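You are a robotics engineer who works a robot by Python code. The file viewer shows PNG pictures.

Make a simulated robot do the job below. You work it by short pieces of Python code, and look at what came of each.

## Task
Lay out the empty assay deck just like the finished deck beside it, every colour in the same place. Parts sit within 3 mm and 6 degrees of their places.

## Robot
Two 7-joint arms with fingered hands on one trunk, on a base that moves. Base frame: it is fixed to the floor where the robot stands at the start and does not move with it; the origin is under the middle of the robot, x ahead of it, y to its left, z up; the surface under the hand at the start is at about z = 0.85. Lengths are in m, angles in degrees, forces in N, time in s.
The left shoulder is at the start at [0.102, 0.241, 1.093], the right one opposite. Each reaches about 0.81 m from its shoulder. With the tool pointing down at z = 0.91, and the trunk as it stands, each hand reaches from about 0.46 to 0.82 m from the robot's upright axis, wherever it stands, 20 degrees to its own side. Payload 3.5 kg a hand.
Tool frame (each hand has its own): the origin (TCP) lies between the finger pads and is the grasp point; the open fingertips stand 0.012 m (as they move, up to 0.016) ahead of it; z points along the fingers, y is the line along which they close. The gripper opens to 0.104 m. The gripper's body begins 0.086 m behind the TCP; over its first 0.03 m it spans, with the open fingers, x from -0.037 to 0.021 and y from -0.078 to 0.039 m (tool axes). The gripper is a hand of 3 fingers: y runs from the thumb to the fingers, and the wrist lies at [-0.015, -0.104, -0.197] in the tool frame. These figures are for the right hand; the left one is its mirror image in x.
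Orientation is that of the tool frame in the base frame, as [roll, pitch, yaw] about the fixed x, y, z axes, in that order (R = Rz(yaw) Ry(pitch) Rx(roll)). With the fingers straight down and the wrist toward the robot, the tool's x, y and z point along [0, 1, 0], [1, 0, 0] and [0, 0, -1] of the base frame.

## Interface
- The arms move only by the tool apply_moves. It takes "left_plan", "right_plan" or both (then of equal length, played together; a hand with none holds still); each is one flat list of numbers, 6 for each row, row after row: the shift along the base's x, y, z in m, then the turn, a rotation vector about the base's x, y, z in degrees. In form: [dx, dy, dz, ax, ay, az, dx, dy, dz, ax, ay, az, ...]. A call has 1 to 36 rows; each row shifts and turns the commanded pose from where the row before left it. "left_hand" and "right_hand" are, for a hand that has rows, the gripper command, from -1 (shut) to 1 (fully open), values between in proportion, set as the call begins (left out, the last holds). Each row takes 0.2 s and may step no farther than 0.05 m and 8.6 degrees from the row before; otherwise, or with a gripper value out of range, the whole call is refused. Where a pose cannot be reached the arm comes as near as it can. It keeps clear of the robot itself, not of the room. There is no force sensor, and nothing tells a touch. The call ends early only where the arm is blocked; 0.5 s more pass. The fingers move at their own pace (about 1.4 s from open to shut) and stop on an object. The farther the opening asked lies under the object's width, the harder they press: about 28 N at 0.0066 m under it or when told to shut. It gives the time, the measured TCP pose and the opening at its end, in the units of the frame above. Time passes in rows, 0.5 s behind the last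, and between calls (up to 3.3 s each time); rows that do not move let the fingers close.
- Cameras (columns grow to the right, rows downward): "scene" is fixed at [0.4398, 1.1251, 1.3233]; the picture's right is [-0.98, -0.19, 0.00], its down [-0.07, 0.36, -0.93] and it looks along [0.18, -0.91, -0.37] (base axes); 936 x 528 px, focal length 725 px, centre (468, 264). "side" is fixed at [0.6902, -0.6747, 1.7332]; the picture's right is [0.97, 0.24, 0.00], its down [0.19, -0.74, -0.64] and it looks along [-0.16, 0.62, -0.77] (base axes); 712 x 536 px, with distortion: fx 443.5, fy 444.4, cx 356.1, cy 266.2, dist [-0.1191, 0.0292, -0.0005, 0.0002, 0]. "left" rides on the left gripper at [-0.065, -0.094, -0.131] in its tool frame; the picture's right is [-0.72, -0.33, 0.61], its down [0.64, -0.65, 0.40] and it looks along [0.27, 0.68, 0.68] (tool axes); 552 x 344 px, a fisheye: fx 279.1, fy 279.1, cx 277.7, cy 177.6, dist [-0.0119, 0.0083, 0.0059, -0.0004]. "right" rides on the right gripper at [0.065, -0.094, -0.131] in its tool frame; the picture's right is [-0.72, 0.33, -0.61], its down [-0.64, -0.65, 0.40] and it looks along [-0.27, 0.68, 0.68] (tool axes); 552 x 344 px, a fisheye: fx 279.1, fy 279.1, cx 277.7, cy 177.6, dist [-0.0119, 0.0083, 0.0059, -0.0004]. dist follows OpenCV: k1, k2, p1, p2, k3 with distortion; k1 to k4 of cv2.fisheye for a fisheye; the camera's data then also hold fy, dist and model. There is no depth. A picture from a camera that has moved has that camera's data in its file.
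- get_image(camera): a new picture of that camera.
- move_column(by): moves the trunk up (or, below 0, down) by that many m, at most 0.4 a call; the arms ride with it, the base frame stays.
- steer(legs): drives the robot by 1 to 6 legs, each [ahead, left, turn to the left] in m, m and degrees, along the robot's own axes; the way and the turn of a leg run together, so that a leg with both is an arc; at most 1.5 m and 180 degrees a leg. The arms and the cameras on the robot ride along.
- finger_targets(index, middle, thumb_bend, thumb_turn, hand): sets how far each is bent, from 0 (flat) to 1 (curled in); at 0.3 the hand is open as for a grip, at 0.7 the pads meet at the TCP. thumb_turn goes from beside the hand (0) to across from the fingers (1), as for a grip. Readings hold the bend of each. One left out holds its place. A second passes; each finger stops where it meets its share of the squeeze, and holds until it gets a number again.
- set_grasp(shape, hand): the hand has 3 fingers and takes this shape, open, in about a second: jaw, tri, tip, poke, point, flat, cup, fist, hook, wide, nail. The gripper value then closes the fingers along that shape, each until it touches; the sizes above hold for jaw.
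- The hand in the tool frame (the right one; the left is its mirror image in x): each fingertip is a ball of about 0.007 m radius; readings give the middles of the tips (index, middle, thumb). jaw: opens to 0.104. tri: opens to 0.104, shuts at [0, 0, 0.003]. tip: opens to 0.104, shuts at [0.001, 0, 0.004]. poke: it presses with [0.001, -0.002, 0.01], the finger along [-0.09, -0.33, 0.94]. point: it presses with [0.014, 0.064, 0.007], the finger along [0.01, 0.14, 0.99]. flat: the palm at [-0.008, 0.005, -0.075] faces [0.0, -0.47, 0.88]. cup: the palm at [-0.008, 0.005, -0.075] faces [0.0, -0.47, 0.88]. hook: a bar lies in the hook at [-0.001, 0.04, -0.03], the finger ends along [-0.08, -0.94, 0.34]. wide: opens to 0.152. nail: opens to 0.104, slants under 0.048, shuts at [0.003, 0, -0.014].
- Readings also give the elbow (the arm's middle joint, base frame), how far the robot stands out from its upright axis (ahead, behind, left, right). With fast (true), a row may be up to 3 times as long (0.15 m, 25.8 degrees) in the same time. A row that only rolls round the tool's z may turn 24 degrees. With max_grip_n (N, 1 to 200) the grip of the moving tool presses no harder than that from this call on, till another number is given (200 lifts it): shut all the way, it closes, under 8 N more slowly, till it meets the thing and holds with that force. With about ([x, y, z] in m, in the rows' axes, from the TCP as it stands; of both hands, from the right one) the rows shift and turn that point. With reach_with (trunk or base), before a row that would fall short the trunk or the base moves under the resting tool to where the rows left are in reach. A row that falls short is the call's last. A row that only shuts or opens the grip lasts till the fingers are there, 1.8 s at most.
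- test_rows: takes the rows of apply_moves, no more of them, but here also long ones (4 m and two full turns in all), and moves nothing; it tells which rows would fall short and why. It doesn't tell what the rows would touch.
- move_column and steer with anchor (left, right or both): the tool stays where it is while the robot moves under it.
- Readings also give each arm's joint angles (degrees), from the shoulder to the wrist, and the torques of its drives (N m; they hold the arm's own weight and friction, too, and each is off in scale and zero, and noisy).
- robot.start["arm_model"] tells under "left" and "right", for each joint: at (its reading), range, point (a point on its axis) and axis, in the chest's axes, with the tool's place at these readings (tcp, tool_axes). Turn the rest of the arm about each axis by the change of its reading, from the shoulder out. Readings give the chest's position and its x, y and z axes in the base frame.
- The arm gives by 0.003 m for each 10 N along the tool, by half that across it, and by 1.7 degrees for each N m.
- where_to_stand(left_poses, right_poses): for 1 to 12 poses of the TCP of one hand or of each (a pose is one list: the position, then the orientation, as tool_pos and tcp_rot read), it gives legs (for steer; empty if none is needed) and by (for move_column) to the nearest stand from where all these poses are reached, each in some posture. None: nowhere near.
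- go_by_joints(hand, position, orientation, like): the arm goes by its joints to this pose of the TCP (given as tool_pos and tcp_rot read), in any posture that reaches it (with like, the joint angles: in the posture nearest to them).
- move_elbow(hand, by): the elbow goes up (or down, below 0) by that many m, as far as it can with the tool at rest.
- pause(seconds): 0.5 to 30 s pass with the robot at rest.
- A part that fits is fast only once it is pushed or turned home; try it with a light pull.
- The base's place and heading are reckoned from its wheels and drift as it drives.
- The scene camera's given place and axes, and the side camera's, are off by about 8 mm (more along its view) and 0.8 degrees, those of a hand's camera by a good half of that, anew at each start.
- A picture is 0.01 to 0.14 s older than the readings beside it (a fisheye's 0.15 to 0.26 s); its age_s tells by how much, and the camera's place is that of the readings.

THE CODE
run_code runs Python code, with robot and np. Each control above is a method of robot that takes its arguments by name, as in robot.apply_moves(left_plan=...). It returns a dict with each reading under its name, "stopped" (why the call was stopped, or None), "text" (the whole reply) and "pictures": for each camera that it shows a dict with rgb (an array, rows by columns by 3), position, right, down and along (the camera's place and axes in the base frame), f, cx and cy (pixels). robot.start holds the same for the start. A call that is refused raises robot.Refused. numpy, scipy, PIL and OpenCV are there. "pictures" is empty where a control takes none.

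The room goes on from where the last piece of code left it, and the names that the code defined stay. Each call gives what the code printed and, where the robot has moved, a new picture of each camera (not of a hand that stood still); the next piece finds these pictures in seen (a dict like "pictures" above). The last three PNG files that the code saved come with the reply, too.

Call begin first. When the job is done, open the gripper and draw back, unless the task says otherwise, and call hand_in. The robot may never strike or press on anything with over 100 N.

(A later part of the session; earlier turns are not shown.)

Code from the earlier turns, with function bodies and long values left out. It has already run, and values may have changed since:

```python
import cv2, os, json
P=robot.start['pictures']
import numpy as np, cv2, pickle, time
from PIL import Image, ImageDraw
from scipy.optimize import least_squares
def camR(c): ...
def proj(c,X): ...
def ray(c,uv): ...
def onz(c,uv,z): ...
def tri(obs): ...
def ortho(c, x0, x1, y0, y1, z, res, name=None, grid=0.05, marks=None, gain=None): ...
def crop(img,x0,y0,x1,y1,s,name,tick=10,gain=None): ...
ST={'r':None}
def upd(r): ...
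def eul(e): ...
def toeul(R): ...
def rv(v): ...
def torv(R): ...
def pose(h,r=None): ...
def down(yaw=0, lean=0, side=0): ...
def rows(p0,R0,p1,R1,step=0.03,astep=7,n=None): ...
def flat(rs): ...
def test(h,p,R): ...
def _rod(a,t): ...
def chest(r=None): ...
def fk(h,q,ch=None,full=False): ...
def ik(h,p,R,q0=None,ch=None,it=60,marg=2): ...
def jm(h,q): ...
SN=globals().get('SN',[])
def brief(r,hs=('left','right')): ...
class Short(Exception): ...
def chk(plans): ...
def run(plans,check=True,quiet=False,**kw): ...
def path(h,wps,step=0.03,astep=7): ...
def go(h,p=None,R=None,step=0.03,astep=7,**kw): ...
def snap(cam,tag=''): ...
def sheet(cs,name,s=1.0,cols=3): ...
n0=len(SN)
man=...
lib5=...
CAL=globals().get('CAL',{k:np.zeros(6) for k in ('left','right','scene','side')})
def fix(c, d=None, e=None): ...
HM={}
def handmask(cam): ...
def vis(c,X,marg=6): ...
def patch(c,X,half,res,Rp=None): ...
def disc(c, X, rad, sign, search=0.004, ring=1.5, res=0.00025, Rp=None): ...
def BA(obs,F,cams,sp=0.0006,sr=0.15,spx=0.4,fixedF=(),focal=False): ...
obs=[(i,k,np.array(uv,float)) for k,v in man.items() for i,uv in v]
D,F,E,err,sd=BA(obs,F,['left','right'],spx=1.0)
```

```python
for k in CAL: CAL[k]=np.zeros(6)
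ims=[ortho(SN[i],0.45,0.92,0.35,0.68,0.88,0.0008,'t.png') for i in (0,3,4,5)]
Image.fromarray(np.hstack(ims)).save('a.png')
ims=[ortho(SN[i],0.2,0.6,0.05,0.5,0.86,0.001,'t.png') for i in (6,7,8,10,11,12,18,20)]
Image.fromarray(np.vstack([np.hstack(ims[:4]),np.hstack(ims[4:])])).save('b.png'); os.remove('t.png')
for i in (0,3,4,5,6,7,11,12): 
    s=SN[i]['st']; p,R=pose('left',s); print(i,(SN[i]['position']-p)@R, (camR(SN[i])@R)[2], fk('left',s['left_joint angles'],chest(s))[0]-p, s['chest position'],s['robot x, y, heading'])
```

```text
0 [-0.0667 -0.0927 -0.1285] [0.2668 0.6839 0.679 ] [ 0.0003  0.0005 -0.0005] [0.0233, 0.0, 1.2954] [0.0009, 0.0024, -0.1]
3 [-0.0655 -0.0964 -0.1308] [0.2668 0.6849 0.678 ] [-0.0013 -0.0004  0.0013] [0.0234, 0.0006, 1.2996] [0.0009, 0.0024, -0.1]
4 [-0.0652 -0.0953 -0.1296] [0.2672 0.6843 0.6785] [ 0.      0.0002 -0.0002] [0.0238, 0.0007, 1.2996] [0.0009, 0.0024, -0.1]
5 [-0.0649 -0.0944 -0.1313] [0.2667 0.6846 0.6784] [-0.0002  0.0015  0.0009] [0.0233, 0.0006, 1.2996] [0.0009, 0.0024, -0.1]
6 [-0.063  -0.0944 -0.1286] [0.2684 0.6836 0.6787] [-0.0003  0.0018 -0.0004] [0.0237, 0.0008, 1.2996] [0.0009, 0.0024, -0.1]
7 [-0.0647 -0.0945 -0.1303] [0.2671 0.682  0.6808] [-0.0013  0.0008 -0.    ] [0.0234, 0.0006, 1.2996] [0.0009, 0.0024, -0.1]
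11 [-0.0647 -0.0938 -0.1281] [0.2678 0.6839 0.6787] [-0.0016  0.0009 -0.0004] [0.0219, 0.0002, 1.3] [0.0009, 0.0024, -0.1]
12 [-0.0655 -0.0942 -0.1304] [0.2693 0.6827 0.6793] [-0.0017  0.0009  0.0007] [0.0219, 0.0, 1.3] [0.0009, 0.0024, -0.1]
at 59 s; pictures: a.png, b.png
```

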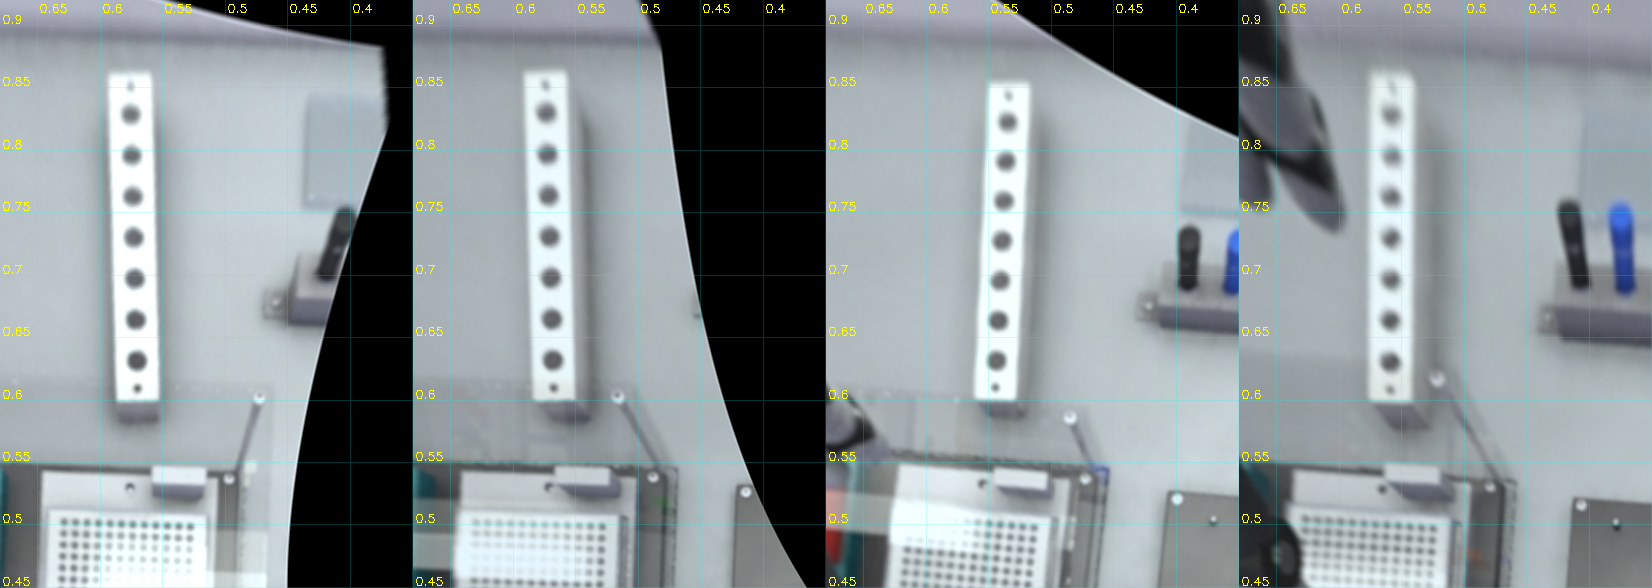

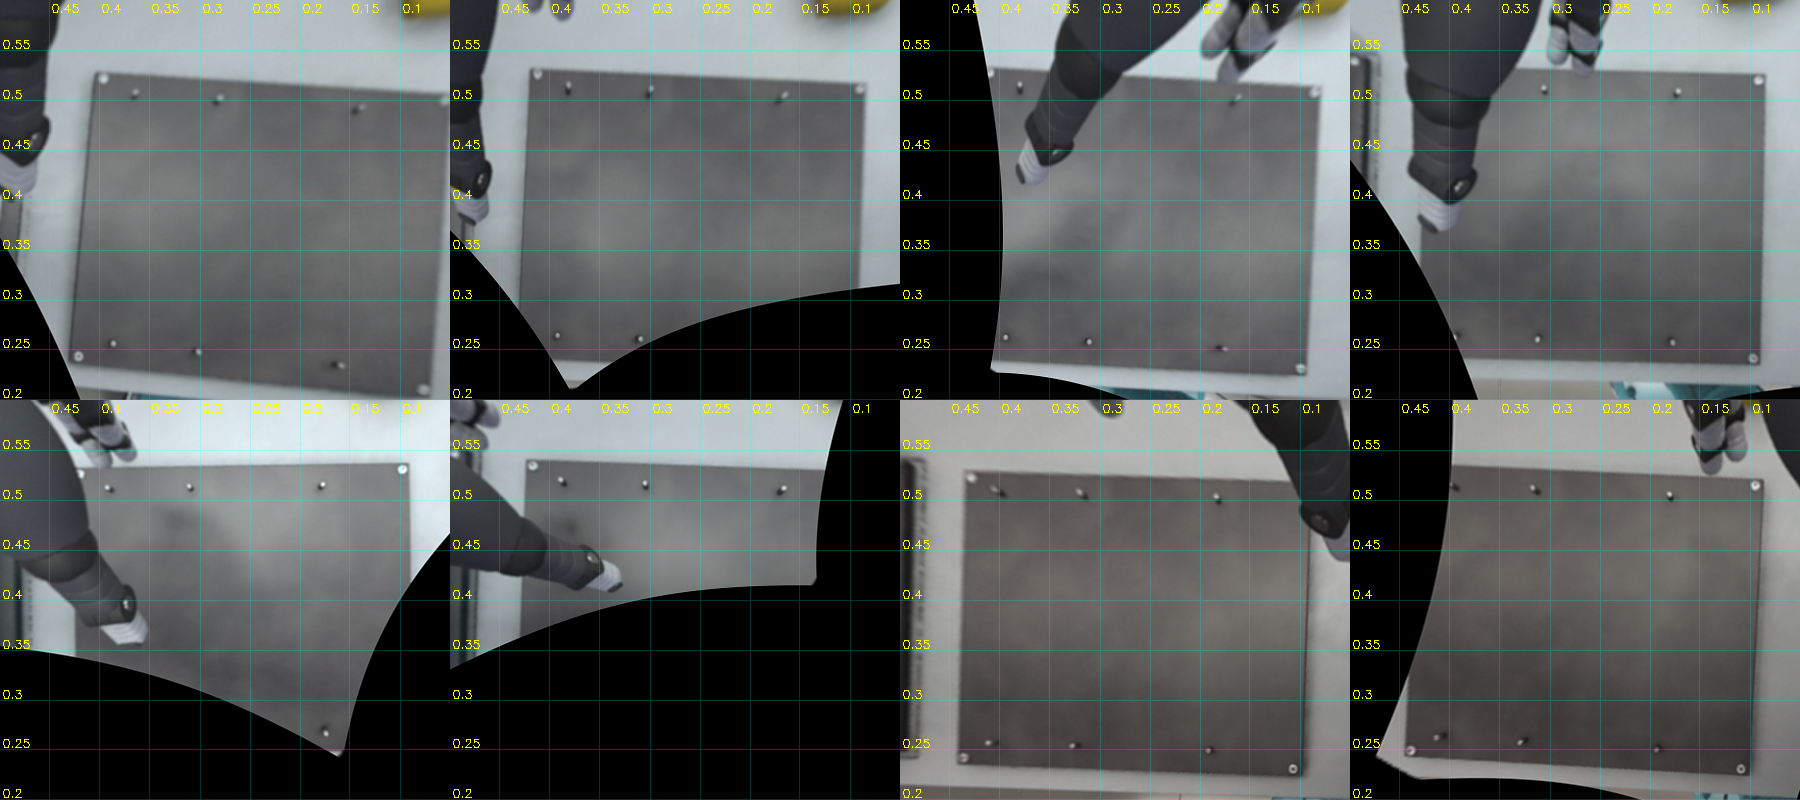

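```python
def snap(cam,tag='',wait=0.8):
    if wait: upd(robot.pause(seconds=wait))
    r=robot.get_image(camera=cam); upd(r)
    c=dict(r['pictures'][cam]); c['cam']=cam; c['tag']=tag
    c['st']={k:v for k,v in ST['r'].items() if k not in('pictures','text','arm_model')}
    c['id']=len(SN); SN.append(c); return fix(c)
c=snap('right'); c2=snap('right')
for s in (SN[28],c,c2):
    X,sc=disc(s,[0.658,-0.088,0.865],0.0035,-1,0.008); print(s['position'],s['along'],X,sc,proj(s,X),s['st']['right_tool_pos'],s['st']['right_tcp_rot'])
```

```text
[ 0.5493 -0.0565  1.1861] [ 0.5542 -0.2729 -0.7863] [ 0.6536 -0.0886  0.865 ] 0.992408275604248 [186.2888 208.1272] [0.6198, -0.1207, 1.0406] [-169.9, 0.4, 90.0]
[ 0.5492 -0.0568  1.1861] [ 0.5554 -0.2719 -0.7858] [ 0.6535 -0.0893  0.865 ] 0.994533360004425 [186.5109 208.8884] [0.6199, -0.1209, 1.0406] [-170.0, 0.3, 90.0]
[ 0.5492 -0.0569  1.1861] [ 0.5554 -0.272  -0.7859] [ 0.6535 -0.0894  0.865 ] 0.992652177810669 [186.5068 208.8648] [0.6199, -0.121, 1.0406] [-170.0, 0.3, 90.0]
at 60 s; pictures: scene, side
```

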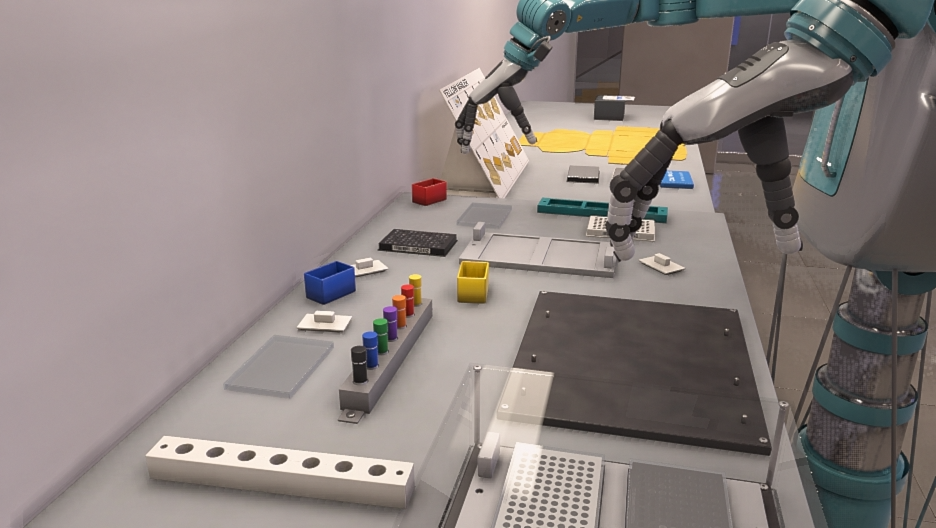

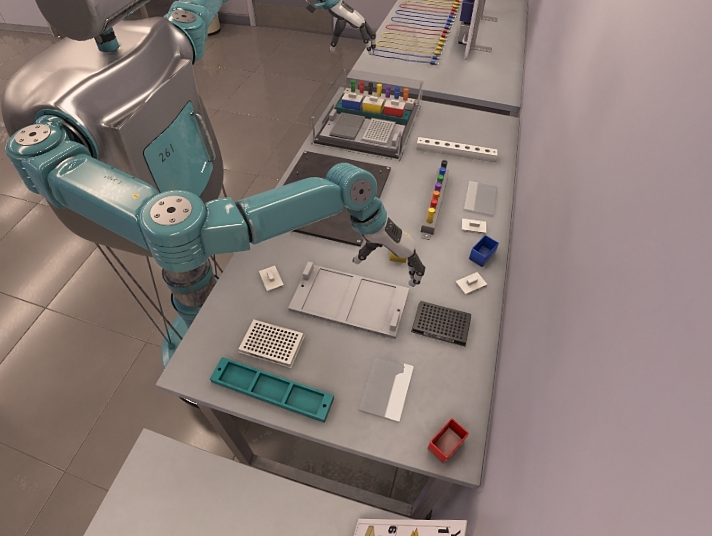

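```python
N1=len(SN)
for p,R in [([0.62,-0.33,1.04],down(-10,0,0)),([0.50,-0.25,1.02],down(0,0,-25)),([0.42,-0.25,1.0],down(-35,-20,0)),([0.45,-0.12,1.0],down(-40,0,20)),([0.45,-0.18,1.0],down(10,0,0)),([0.42,-0.30,1.0],down(30,0,0)),([0.45,-0.05,1.08],down(20)),([0.50,0.02,1.02],down(20,0,25)),([0.42,0.10,1.0],down(30,-20,0)),([0.40,0.12,1.04],down(55)),([0.36,0.17,1.0],down(75,0,10)),([0.45,0.0,0.97],down(35,10,0)),([0.55,-0.10,0.96],down(0,-25,0)),([0.40,-0.35,1.08],down(0,0,0))]:
    try:
        go('right',p,R,quiet=True); snap('right','cal')
    except Short as e: print(p,e)
brief(ST['r'])
for p,R in [([0.36,0.66,1.12],down(45)),([0.30,0.76,1.08],down(45)),([0.30,0.72,1.08],down(10)),([0.36,0.52,1.08],down(70,10)),([0.42,0.50,1.10],down(30,-15)),([0.42,0.45,1.08],down(0,0,20)),([0.40,0.45,1.10],down(-30,0,-15)),([0.40,0.42,0.98],down(-20,0,0)),([0.40,0.32,0.98],down(-60,0,0)),([0.36,0.26,1.0],down(-80,0,-10)),([0.42,0.30,1.02],down(-30,-25,0)),([0.45,0.33,0.98],down(15,-20,0)),([0.50,0.42,1.0],down(10,25,0)),([0.55,0.42,1.02],down(0,0,30)),([0.58,0.56,1.06],down(30,0,-15)),([0.62,0.35,1.02],down(-10,0,0)),([0.55,0.12,1.02],down(-30,0,0)),([0.45,0.02,1.0],down(-50,0,0)),([0.48,0.25,1.10],down(-20,0,0))]:
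    try:
        go('left',p,R,quiet=True); snap('left','cal')
    except Short as e: print(p,e)
brief(ST['r']); print(N1,len(SN))
```

```text
t=96 | l p=[0.36, 0.6004, 1.1385] e=[-179.8, -0.1, 99.6] w=0.1033 q=[78, 108, -72, 100, 93, -56, 3] | r p=[0.4009, -0.3497, 1.0796] e=[-179.7, 0.0, 89.9] w=0.1037 q=[85, 88, -85, 134, -122, 63, -127]
t=144 | l p=[0.4804, 0.2509, 1.1016] e=[179.9, -0.1, 69.7] w=0.1033 q=[83, 65, -76, 118, 67, -65, 36] | r p=[0.4006, -0.3484, 1.0803] e=[-179.7, 0.0, 89.9] w=0.1037 q=[85, 88, -85, 134, -121, 63, -127]
33 66
at 144 s; pictures: scene, right, left, side
```

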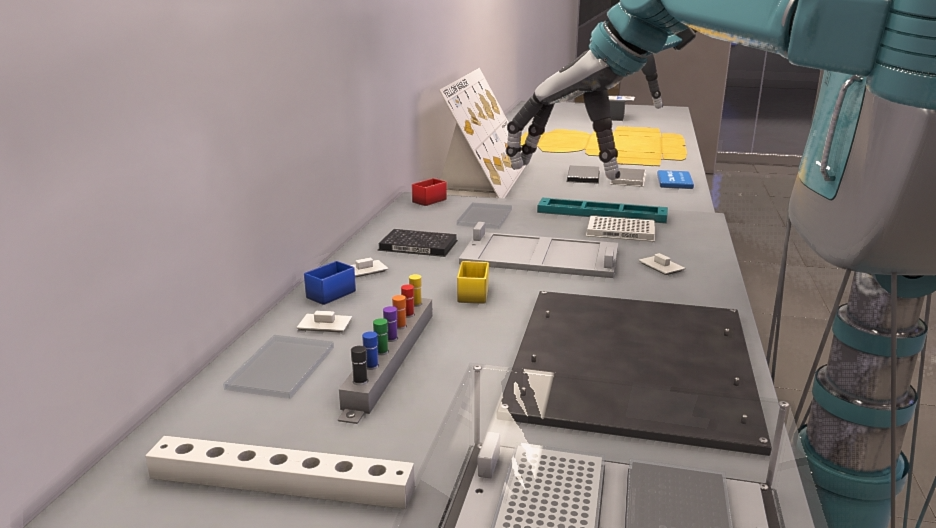

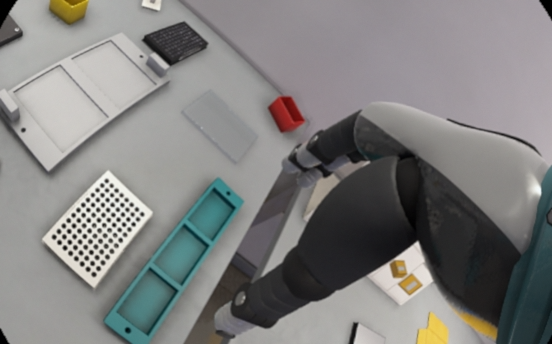

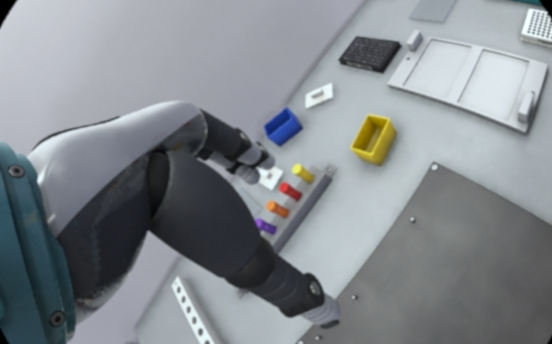

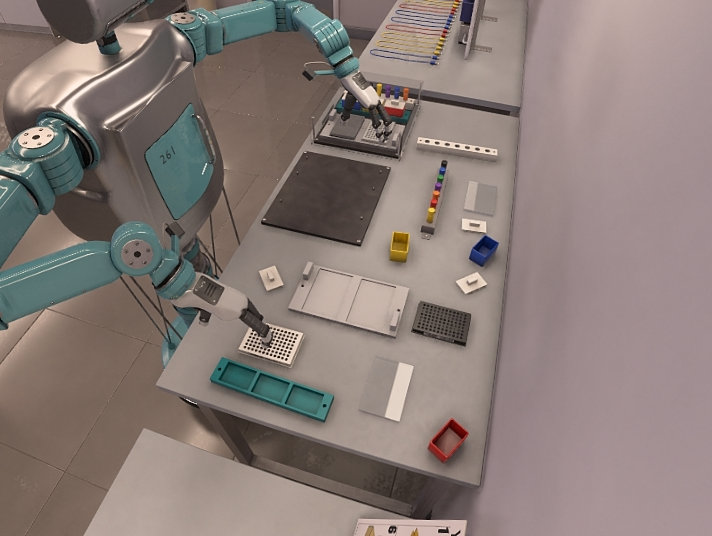

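```python
F={'S1':[0.515,0.102,0.86],'S2':[0.525,0.42,0.86],'S3':[0.245,0.433,0.86],'S4':[0.233,0.108,0.86],'Cn':[0.413,-0.076,0.863],'Cf':[0.658,-0.088,0.863],'Tf':[0.552,-0.359,0.87],'Tn':[0.304,-0.338,0.87],
'R0':[0.608,0.568,0.88],'R8':[0.853,0.572,0.88],'Kf':[0.529,0.577,0.875],'Kn':[0.285,0.587,0.875]}
FT={k:(0.004,1) for k in('S1','S2','S3','S4')}; FT.update({k:(0.0033,-1) for k in('Cn','Cf','Tf','Tn','R0','R8','Kf','Kn')})
for j in range(7): F['R%d'%(j+1)]=[0.631+j*0.033,0.5685+j*0.0005,0.88]; FT['R%d'%(j+1)]=(0.008,-1)
F={k:np.array(v) for k,v in F.items()}
def collect(ids,search,thr=0.75,keys=None,maxd=0.55):
    obs=[]
    for i in ids:
        c=fix(SN[i])
        for k in (keys or FT):
            X=F[k]
            if not vis(c,X): continue
            d=X-c['position']; L=np.linalg.norm(d)
            if c['cam'] in('left','right') and (L>maxd or -d[2]/L<0.45): continue
            Y,s=disc(c,X,FT[k][0],FT[k][1],search,ring=1.6 if FT[k][0]<0.006 else 1.4,res=0.0004)
            if s>thr: obs.append((i,k,proj(c,Y)))
    return obs
ids=list(range(N1,len(SN)))
obs=collect(ids,0.012,keys=[k for k in FT if k not in('R0','R8')]); print(len(obs))
D,F2,E,err,sd=BA(obs,F,['left','right'])
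print(D,sd[0]); print(np.round(sorted([e[2] for e in err]),1))
for k in F2: print(k,F2[k],sum(o[1]==k for o in obs))
```

```text
111
{'left': array([ 0.0005,  0.0055,  0.0021,  0.0504, -0.4162, -0.1011]), 'right': array([-0.0002,  0.0037,  0.0077,  0.042 ,  0.2312,  0.1238])} {'left': array([0.0009, 0.001 , 0.0008, 0.1365, 0.1194, 0.0892]), 'right': array([0.001 , 0.0009, 0.0008, 0.1364, 0.1335, 0.1041])}
[0.  0.  0.  0.  0.  0.  0.  0.  0.  0.  0.  0.  0.  0.  0.  0.  0.  0.  0.  0.  0.  0.  0.  0.  0.  0.  0.1 0.1 0.1 0.1 0.1 0.1 0.1 0.1 0.1 0.1 0.1 0.1 0.1
 0.1 0.1 0.1 0.1 0.1 0.1 0.1 0.1 0.1 0.1 0.1 0.1 0.1 0.1 0.1 0.1 0.1 0.1 0.1 0.1 0.1 0.1 0.1 0.1 0.1 0.1 0.1 0.1 0.1 0.1 0.1 0.1 0.1 0.1 0.1 0.1 0.1 0.1 0.1
 0.1 0.1 0.1 0.1 0.1 0.1 0.1 0.1 0.1 0.2 0.2 0.2 0.2 0.2 0.2 0.2 0.2 0.2 0.2 0.2 0.2 0.2 0.2 0.2 0.2 0.2 0.2 0.3 0.3 0.3 0.3 0.4 0.4]
S1 [0.5121 0.0955 0.8619] 10
S2 [0.5249 0.4173 0.8631] 10
S3 [0.2519 0.4302 0.861 ] 2
S4 [0.238  0.1072 0.8618] 6
Cn [ 0.4139 -0.0823  0.861 ] 8
Cf [ 0.6557 -0.0935  0.8607] 11
Tf [ 0.554  -0.3626  0.867 ] 7
Tn [ 0.313  -0.3434  0.8667] 3
R0 [0.608 0.568 0.88 ] 0
R8 [0.853 0.572 0.88 ] 0
Kf [0.5263 0.576  0.8733] 9
Kn [0.2843 0.5863 0.8736] 2
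R1 [0.6254 0.5699 0.8769] 10
R2 [0.6582 0.5704 0.8771] 9
R3 [0.691  0.5711 0.877 ] 9
R4 [0.724  0.5719 0.8769] 6
R5 [0.7564 0.5723 0.8773] 5
R6 [0.7892 0.5731 0.8771] 3
R7 [1.1915 0.6752 0.4992] 1
at 144 s; pictures: none, as the robot has not moved
```

```python
CAL.update(D); F.update({k:v for k,v in F2.items() if k!='R7'})
F['R7']=2*F['R6']-F['R5']; u=(F['R6']-F['R1']); u/=np.linalg.norm(u); F['R0']=F['R4']-0.121*u; F['R8']=F['R4']+0.121*u
# white plate corner wells
c=fix(SN[35]); ortho(c,0.31,0.48,-0.32,-0.17,0.863,0.0002,'a.png',grid=0.01)
for k in('scene','side'):
    for f in ('S1','S2','S3','S4','Cn','Cf','Tf','Tn','R1','R4','R7','Kf'):
        print(k,f,np.round(proj(P[k],F[f]),1),end='; ')
    print()
print(np.array(list(E.values())).std(0))
crop(P['side'],200,120,520,430,4,'b.png',tick=20);
```

```text
scene S1 [547.6 299.1]; scene S2 [511.6 410.7]; scene S3 [764.7 445.9]; scene S4 [734.  316.8]; scene Cn [612.7 262.9]; scene Cf [477.7 251.7]; scene Tf [546.9 208.6]; scene Tn [663.8 218. ]; scene R1 [388.  473.4]; scene R4 [291.7 462.7]; scene R7 [199.8 452.5]; scene Kf [487.8 493.1]; 
side S1 [362.1 248.3]; side S2 [390.6 174.4]; side S3 [308.5 159.5]; side S4 [267.3 227.4]; side Cn [305.8 293.6]; side Cf [402.6 317.9]; side Tf [328.5 414.5]; side Tn [222.9 378. ]; side R1 [429.7 147.7]; side R4 [459.7 152. ]; side R7 [489.9 156.6]; side Kf [400.4 143. ]; 
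[0.0002 0.0002 0.0001 0.0549 0.0545 0.0404]
at 144 s; pictures: a.png, b.png
```

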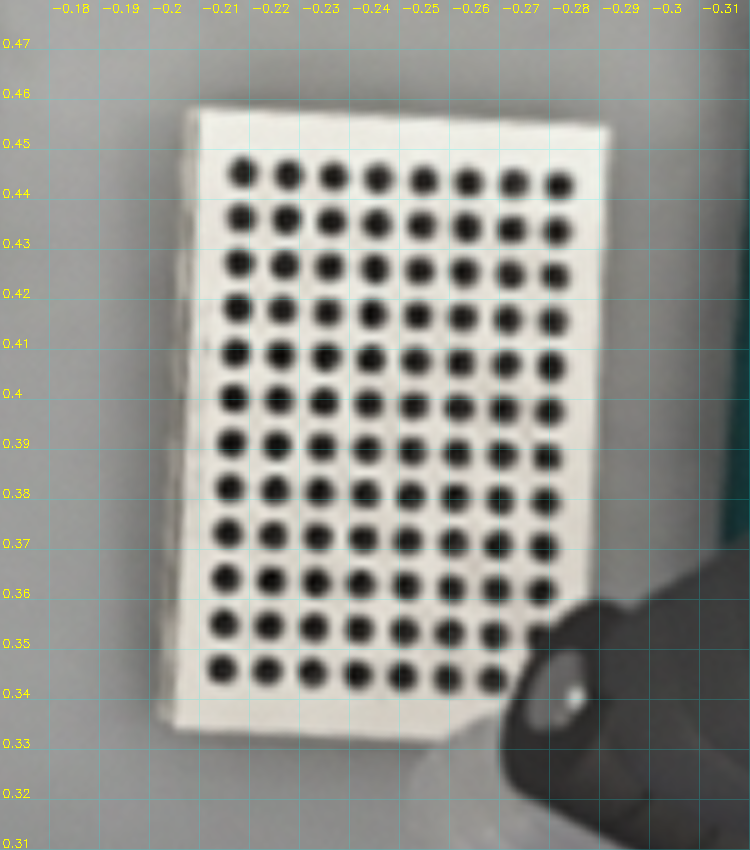

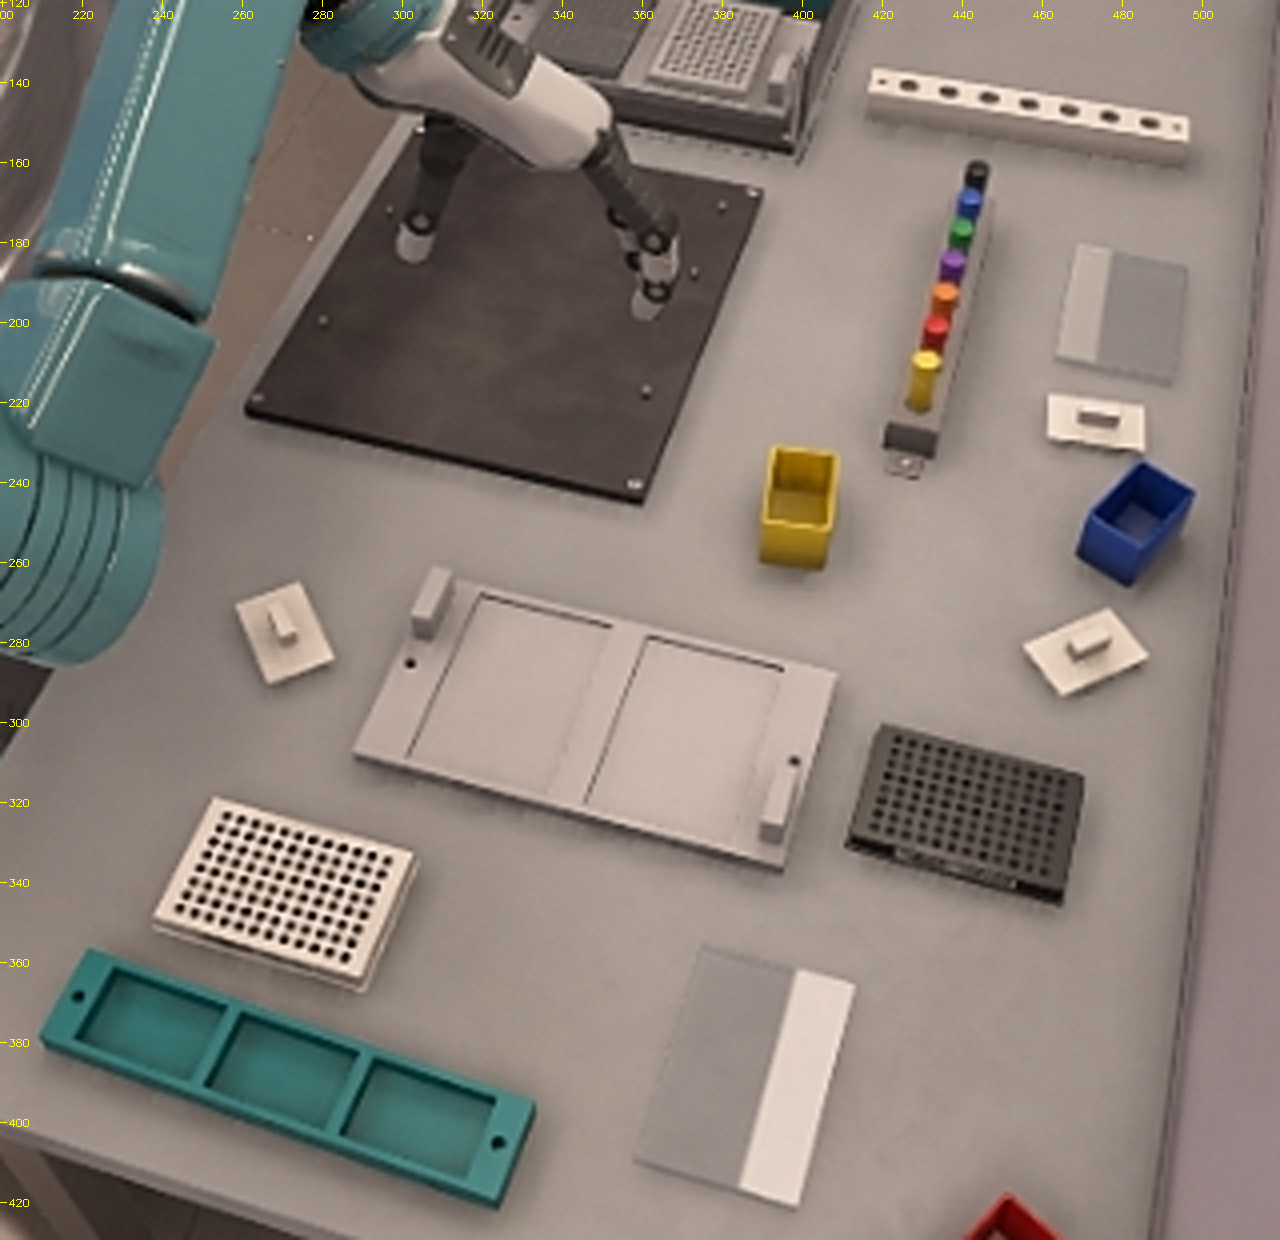

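```python
cs=snap('scene',wait=0); cd=snap('side',wait=0); iS,iD=cs['id'],cd['id']
man2={iD:dict(S1=(357.7,240),S2=(387.3,167.3),S4=(263.7,218.8),Cn=(302,285),Cf=(397.7,309.5),Tf=(323.7,404.7),Tn=(218.8,368.2),R1=(426.5,140.5),R7=(487,150)),
iS:dict(S1=(544,292),S4=(733.5,310),S3=(763,440),S2=(505,406),R1=(377,470),R7=(184.3,448.7),Kf=(479,491))}
o2=[(i,k,np.array(v,float)) for i,m in man2.items() for k,v in m.items()]
D,_,_,err,_=BA(o2,F,['scene','side'],spx=1,fixedF=list(F)); CAL.update(D); print(D,np.round([e[2] for e in err],1))
W00=np.array([0.4455,-0.2185,0.863]); ux=(np.array([0.346,-0.2143,0.863])-W00)/11; uy=(np.array([0.4427,-0.2817,0.863])-W00)/7
for a,b in[(0,0),(0,7),(11,0),(11,7),(5,0),(6,7)]:
    F['W%d_%d'%(a,b)]=W00+a*ux+b*uy; FT['W%d_%d'%(a,b)]=(0.003,-1)
for it in range(2):
    obs=collect(ids+[iS,iD],0.0032,thr=0.72)
    D,F2,E,err,sd=BA(obs,F,['left','right','scene','side'],sp=0.0004,sr=0.1,spx=0.2)
    CAL.update(D); F.update(F2)
print(len(obs)); print(D); print(sd[0]); print([(e[0],e[1],round(e[2],1)) for e in err if e[2]>0.5])
for k in F2: print(k,F2[k],sum(o[1]==k for o in obs))
print(np.array(list(E.values())).std(0))
n=np.linalg.norm
print(n(F['Cn']-F['Cf']),n(F['Tn']-F['Tf']),n(F['R0']-F['R8']),n(F['Kn']-F['Kf']),n(F['W0_0']-F['W11_0']),n(F['W0_0']-F['W0_7']))
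```

```text
{'scene': array([ 0.0105,  0.0034,  0.0186, -0.4045, -0.1162,  0.135 ]), 'side': array([ 0.0025,  0.0053, -0.0037, -0.7825,  0.3941, -0.349 ])} [0.6 0.4 0.1 0.2 0.3 0.2 0.1 0.2 0.4 0.5 0.5 1.2 0.4 0.1 0.6 0.8]
205
{'left': array([ 0.0005,  0.0054,  0.0021,  0.0663, -0.404 , -0.082 ]), 'right': array([0.0001, 0.0035, 0.0078, 0.0299, 0.1691, 0.1316]), 'scene': array([ 0.0076,  0.0033,  0.0174, -0.4255,  0.022 , -0.0556]), 'side': array([ 0.0009,  0.0048, -0.003 , -0.7534,  0.4503, -0.28  ])}
{'left': array([0.0005, 0.0005, 0.0004, 0.0631, 0.061 , 0.0485]), 'right': array([0.0004, 0.0004, 0.0004, 0.0636, 0.061 , 0.0517]), 'scene': array([0.0009, 0.0009, 0.0009, 0.0471, 0.0447, 0.0639]), 'side': array([0.0017, 0.0017, 0.0013, 0.0815, 0.0792, 0.06  ])}
[]
S1 [0.512  0.0956 0.8623] 14
S2 [0.5254 0.4174 0.8623] 13
S3 [0.2519 0.429  0.8623] 5
S4 [0.2382 0.1073 0.8628] 8
Cn [ 0.4139 -0.0822  0.8615] 11
Cf [ 0.6556 -0.0934  0.861 ] 13
Tf [ 0.554  -0.3623  0.8673] 9
Tn [ 0.3132 -0.343   0.8677] 5
R0 [0.6041 0.5697 0.8764] 12
R8 [0.8455 0.5748 0.8765] 3
Kf [0.5267 0.5763 0.8728] 10
Kn [0.2845 0.5868 0.8729] 3
R1 [0.6261 0.5702 0.8763] 12
R2 [0.6591 0.5708 0.8764] 10
R3 [0.692  0.5715 0.8763] 11
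R4 [0.725  0.5722 0.8763] 9
R5 [0.7579 0.5729 0.8764] 7
R6 [0.7908 0.5735 0.8764] 6
R7 [0.8237 0.5741 0.8763] 3
W0_0 [ 0.446  -0.2187  0.864 ] 9
W0_7 [ 0.4432 -0.2816  0.864 ] 7
W11_0 [ 0.3471 -0.2145  0.8642] 4
W11_7 [ 0.3443 -0.2774  0.864 ] 6
W5_0 [ 0.401  -0.2168  0.8642] 8
W6_7 [ 0.3893 -0.2793  0.8641] 7
[0.0002 0.0002 0.0002 0.0648 0.056  0.0549]
0.24192670581841763 0.2416448164545645 0.24145916780681068 0.2424719268343416 0.09895635870976534 0.06296003038539197
at 144 s; pictures: none, as the robot has not moved
```

```python
pickle.dump((CAL,F,FT),open('cal.pkl','wb'))
DC=np.mean([F[k] for k in('S1','S2','S3','S4')],0); DY=-2.42; DR=rv([0,0,DY])
def dk(u,v,z): return np.r_[(DC+DR@[u,v,0])[:2],z]
def undk(X): return np.r_[((np.asarray(X)-DC)@DR)[:2],X[2]]
def views_of(X,ids,n=6,minel=0.4):
    L=[]
    for i in ids:
        c=fix(SN[i])
        if vis(c,X,10):
            d=X-c['position']; l=np.linalg.norm(d)
            if -d[2]/l>minel: L.append((l/c['f'],i))
    return [i for _,i in sorted(L)[:n]]
def tiles(Xs,ids,half,res,name,n=6,marks=None,gain=None):
    rowsI=[]
    for X in Xs:
        X=np.asarray(X,float); ims=[]
        for i in views_of(X,ids,n):
            im=ortho(fix(SN[i]),X[0]-half,X[0]+half,X[1]-half,X[1]+half,X[2],res,gain=gain).copy(); m=im.shape[0]//2
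            cv2.drawMarker(im,(m,m),(255,0,255),cv2.MARKER_CROSS,8,1); cv2.putText(im,str(i),(3,14),0,.45,(255,255,0),1); ims.append(im)
        N=int(round(2*half/res))
        while len(ims)<n: ims.append(np.zeros((N,N,3),np.uint8))
        rowsI.append(np.hstack(ims))
    Image.fromarray(np.vstack(rowsI)).save(name)
ids=list(range(N1,len(SN)))
PV=[-0.078,0.06,0.138]
tiles([dk(u,v,0.869) for u in(0.121,-0.121) for v in PV],ids,0.012,0.00014,'a.png',n=8)
```

```text
at 144 s; pictures: a.png
```

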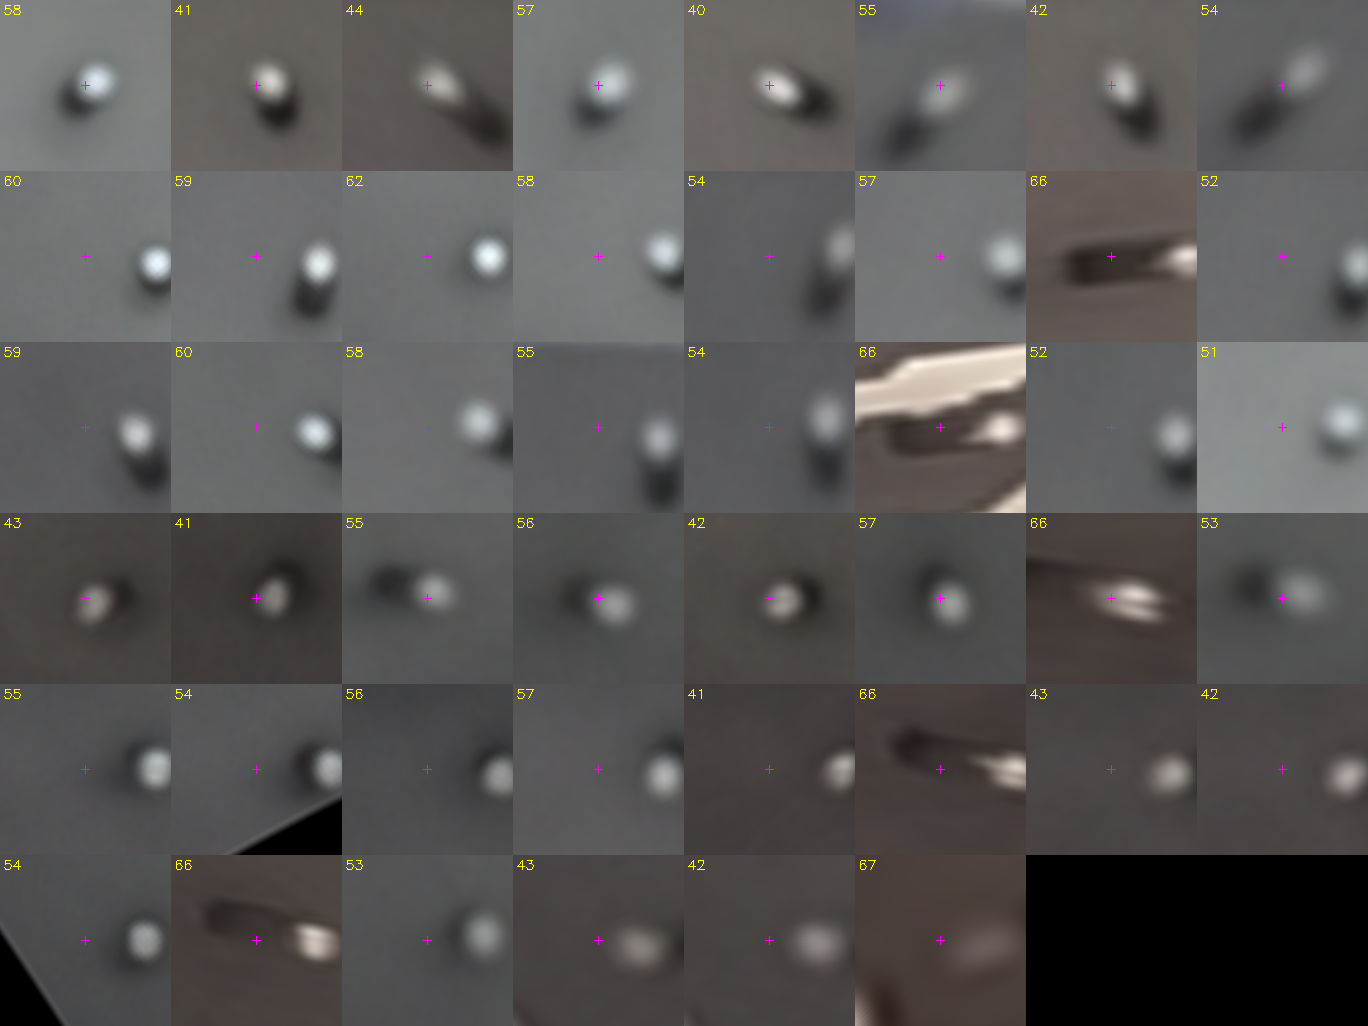

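```python
PV=[-0.080,0.0505,0.1298]
for a,u in(('f',0.121),('n',-0.121)):
    for j,v in enumerate(PV): F['P%d%s'%(j,a)]=dk(u,v,0.869); FT['P%d%s'%(j,a)]=(0.0022,1)
for it in range(2):
    obs=collect(ids,0.0032,thr=0.66)
    obs=[o for o in obs if not(o[1][0]=='P' and SN[o[0]]['cam'] in('scene','side'))]
    D,F2,E,err,sd=BA(obs,F,['left','right','scene','side'],sp=0.0004,sr=0.1,spx=0.2)
    CAL.update(D); F.update(F2)
print(D)
DC=np.mean([F[k] for k in('S1','S2','S3','S4')],0)
for k in F:
    if k[0] in 'PS': print(k,F[k],undk(F[k]),sum(o[1]==k for o in obs))
print([(e[0],e[1],round(e[2],1)) for e in err if e[2]>0.5])
def vfix(i): return fix(SN[i],e=E.get(i))
tiles([F[k] for k in('Cn','Cf','Tf','Tn','R0','R1')],ids,0.012,0.00014,'a.png',n=6)
for k in('Cn','Cf','Tf','Tn','R0','R1','R2'):
    out=[]
    for i in views_of(F[k],ids,3):
        rr=np.arange(0.002,0.011,0.0002) ; sc=[disc(vfix(i),F[k],r,-1,0.001,ring=(r+0.003)/r)[1] for r in rr]; out.append(round(rr[np.argmax(sc)]*2000,1))
    print(k,out)
```

```text
{'left': array([ 0.0007,  0.0054,  0.002 ,  0.0288, -0.4292, -0.0765]), 'right': array([0.0001, 0.0037, 0.0078, 0.0552, 0.1408, 0.1134]), 'scene': array([ 0.0078,  0.0029,  0.0178, -0.4589,  0.0287, -0.1109]), 'side': array([ 0.0014,  0.0055, -0.0026, -0.7198,  0.4132, -0.278 ])}
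S1 [0.5117 0.0957 0.8622] [ 0.137  -0.1609  0.8622] 15
S2 [0.5252 0.4172 0.8622] [0.1369 0.161  0.8622] 13
S3 [0.2516 0.4287 0.8624] [-0.1369  0.1609  0.8624] 5
S4 [0.2379 0.1072 0.8623] [-0.137  -0.1609  0.8623] 9
P0f [0.4994 0.1773 0.8695] [ 0.1213 -0.0799  0.8695] 15
P1f [0.5048 0.3072 0.8697] [0.1212 0.0502 0.8697] 15
P2f [0.5081 0.3869 0.8697] [0.1211 0.13   0.8697] 12
P0n [0.2574 0.1875 0.8695] [-0.121  -0.0798  0.8695] 7
P1n [0.263  0.3174 0.8699] [-0.1209  0.0501  0.8699] 8
P2n [0.2664 0.3973 0.8701] [-0.1208  0.1301  0.8701] 5
[]
Cn [np.float64(6.8), np.float64(6.8), np.float64(6.8)]
Cf [np.float64(6.4), np.float64(6.4), np.float64(6.4)]
Tf [np.float64(6.4), np.float64(6.0), np.float64(6.0)]
Tn [np.float64(6.8), np.float64(6.4), np.float64(6.0)]
R0 [np.float64(6.4), np.float64(6.0), np.float64(6.0)]
R1 [np.float64(16.8), np.float64(16.4), np.float64(14.8)]
R2 [np.float64(16.8), np.float64(16.4), np.float64(14.8)]
at 144 s; pictures: a.png
```

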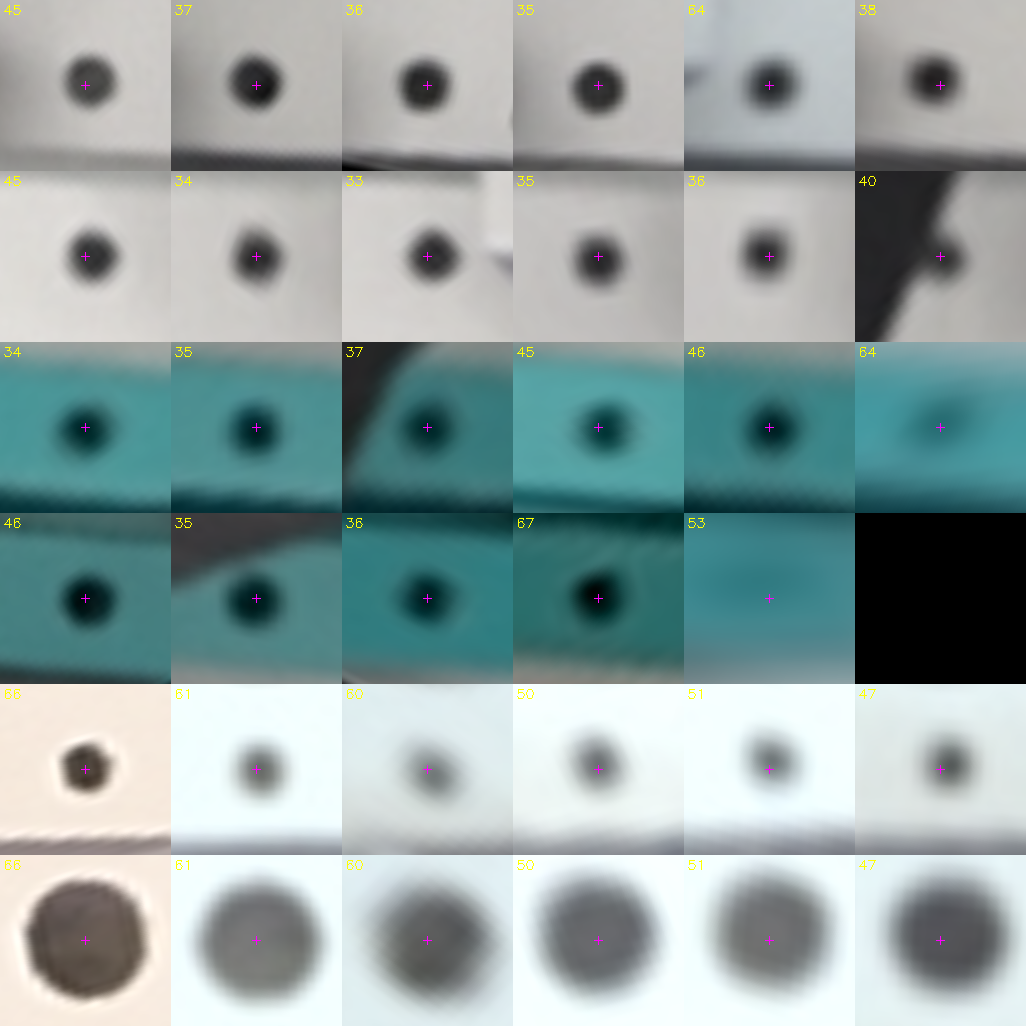

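```python
def portho(c,X,Rp,hx,hy,res,name=None,grid=0.01,gain=None,polys=(),lab=2):
    # part frame: picture right = +x of the part, up = +y
    if np.ndim(Rp)==0: Rp=rv([0,0,Rp])
    W=int(round(2*hx/res)); H=int(round(2*hy/res))
    a=(np.arange(W)+.5)*res-hx; b=hy-(np.arange(H)+.5)*res
    G=np.asarray(X)+a[None,:,None]*Rp[:,0]+b[:,None,None]*Rp[:,1]
    uv=proj(c,G).astype(np.float32); im=cv2.remap(c['rgb'],uv[...,0],uv[...,1],cv2.INTER_CUBIC)
    if gain is not None: im=np.clip((im.astype(float)-gain[0])*255/(gain[1]-gain[0]),0,255).astype(np.uint8)
    if grid:
        ov=im.copy()
        for k in range(-int(hx/grid),int(hx/grid)+1):
            q=int(round((k*grid+hx)/res-.5)); cv2.line(ov,(q,0),(q,H),(255,0,0),1)
        for k in range(-int(hy/grid),int(hy/grid)+1):
            q=int(round((hy-k*grid)/res-.5)); cv2.line(ov,(0,q),(W,q),(255,0,0),1)
        im=cv2.addWeighted(im,.8,ov,.2,0)
        for k in range(-int(hx/grid),int(hx/grid)+1):
            if k%lab==0: cv2.putText(im,'%d'%round(k*grid*1000),(int((k*grid+hx)/res)-8,11),0,.38,(255,255,0),1)
        for k in range(-int(hy/grid),int(hy/grid)+1):
            if k%lab==0: cv2.putText(im,'%d'%round(k*grid*1000),(1,int((hy-k*grid)/res)+4),0,.38,(255,255,0),1)
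    for m in polys:
        m=np.asarray(m); pts=np.stack([(m[:,0]+hx)/res-.5,(hy-m[:,1])/res-.5],-1); cv2.polylines(im,[np.round(pts*8).astype(np.int32)],True,(255,0,255),1,cv2.LINE_AA,3)
    if 'id' in c: cv2.putText(im,str(c['id']),(W-40,H-8),0,.5,(0,255,0),1)
    if name: Image.fromarray(im).save(name)
    return im
def frame2(a,b):
    d=b-a; return (a+b)/2,np.degrees(np.arctan2(d[1],d[0]))
def save(ims,name,cols=1):
    ims=list(ims)
    while len(ims)%cols: ims.append(np.zeros_like(ims[0]))
    Image.fromarray(np.vstack([np.hstack(ims[i:i+cols]) for i in range(0,len(ims),cols)])).save(name)
Cc,Cy=frame2(F['Cn'],F['Cf']); Tc,Ty=frame2(F['Tn'],F['Tf']); Rc,Ry=frame2(F['R0'],F['R8']); print(Cc,Cy,Tc,Ty,Rc,Ry)
save([portho(vfix(i),Cc,Cy,0.15,0.09,0.00035) for i in (45,37,36,64)],'a.png',2)
save([portho(vfix(i),Tc,Ty,0.15,0.045,0.00025) for i in (46,67)]+[portho(vfix(i),Rc,Ry,0.15,0.045,0.00025) for i in (66,61)],'b.png')
```

```text
[ 0.5346 -0.0877  0.861 ] -2.6198153168184986 [ 0.4336 -0.3527  0.8673] -4.550746593952177 [0.7243 0.5722 0.8764] 1.2426293645531865
at 144 s; pictures: a.png, b.png
```

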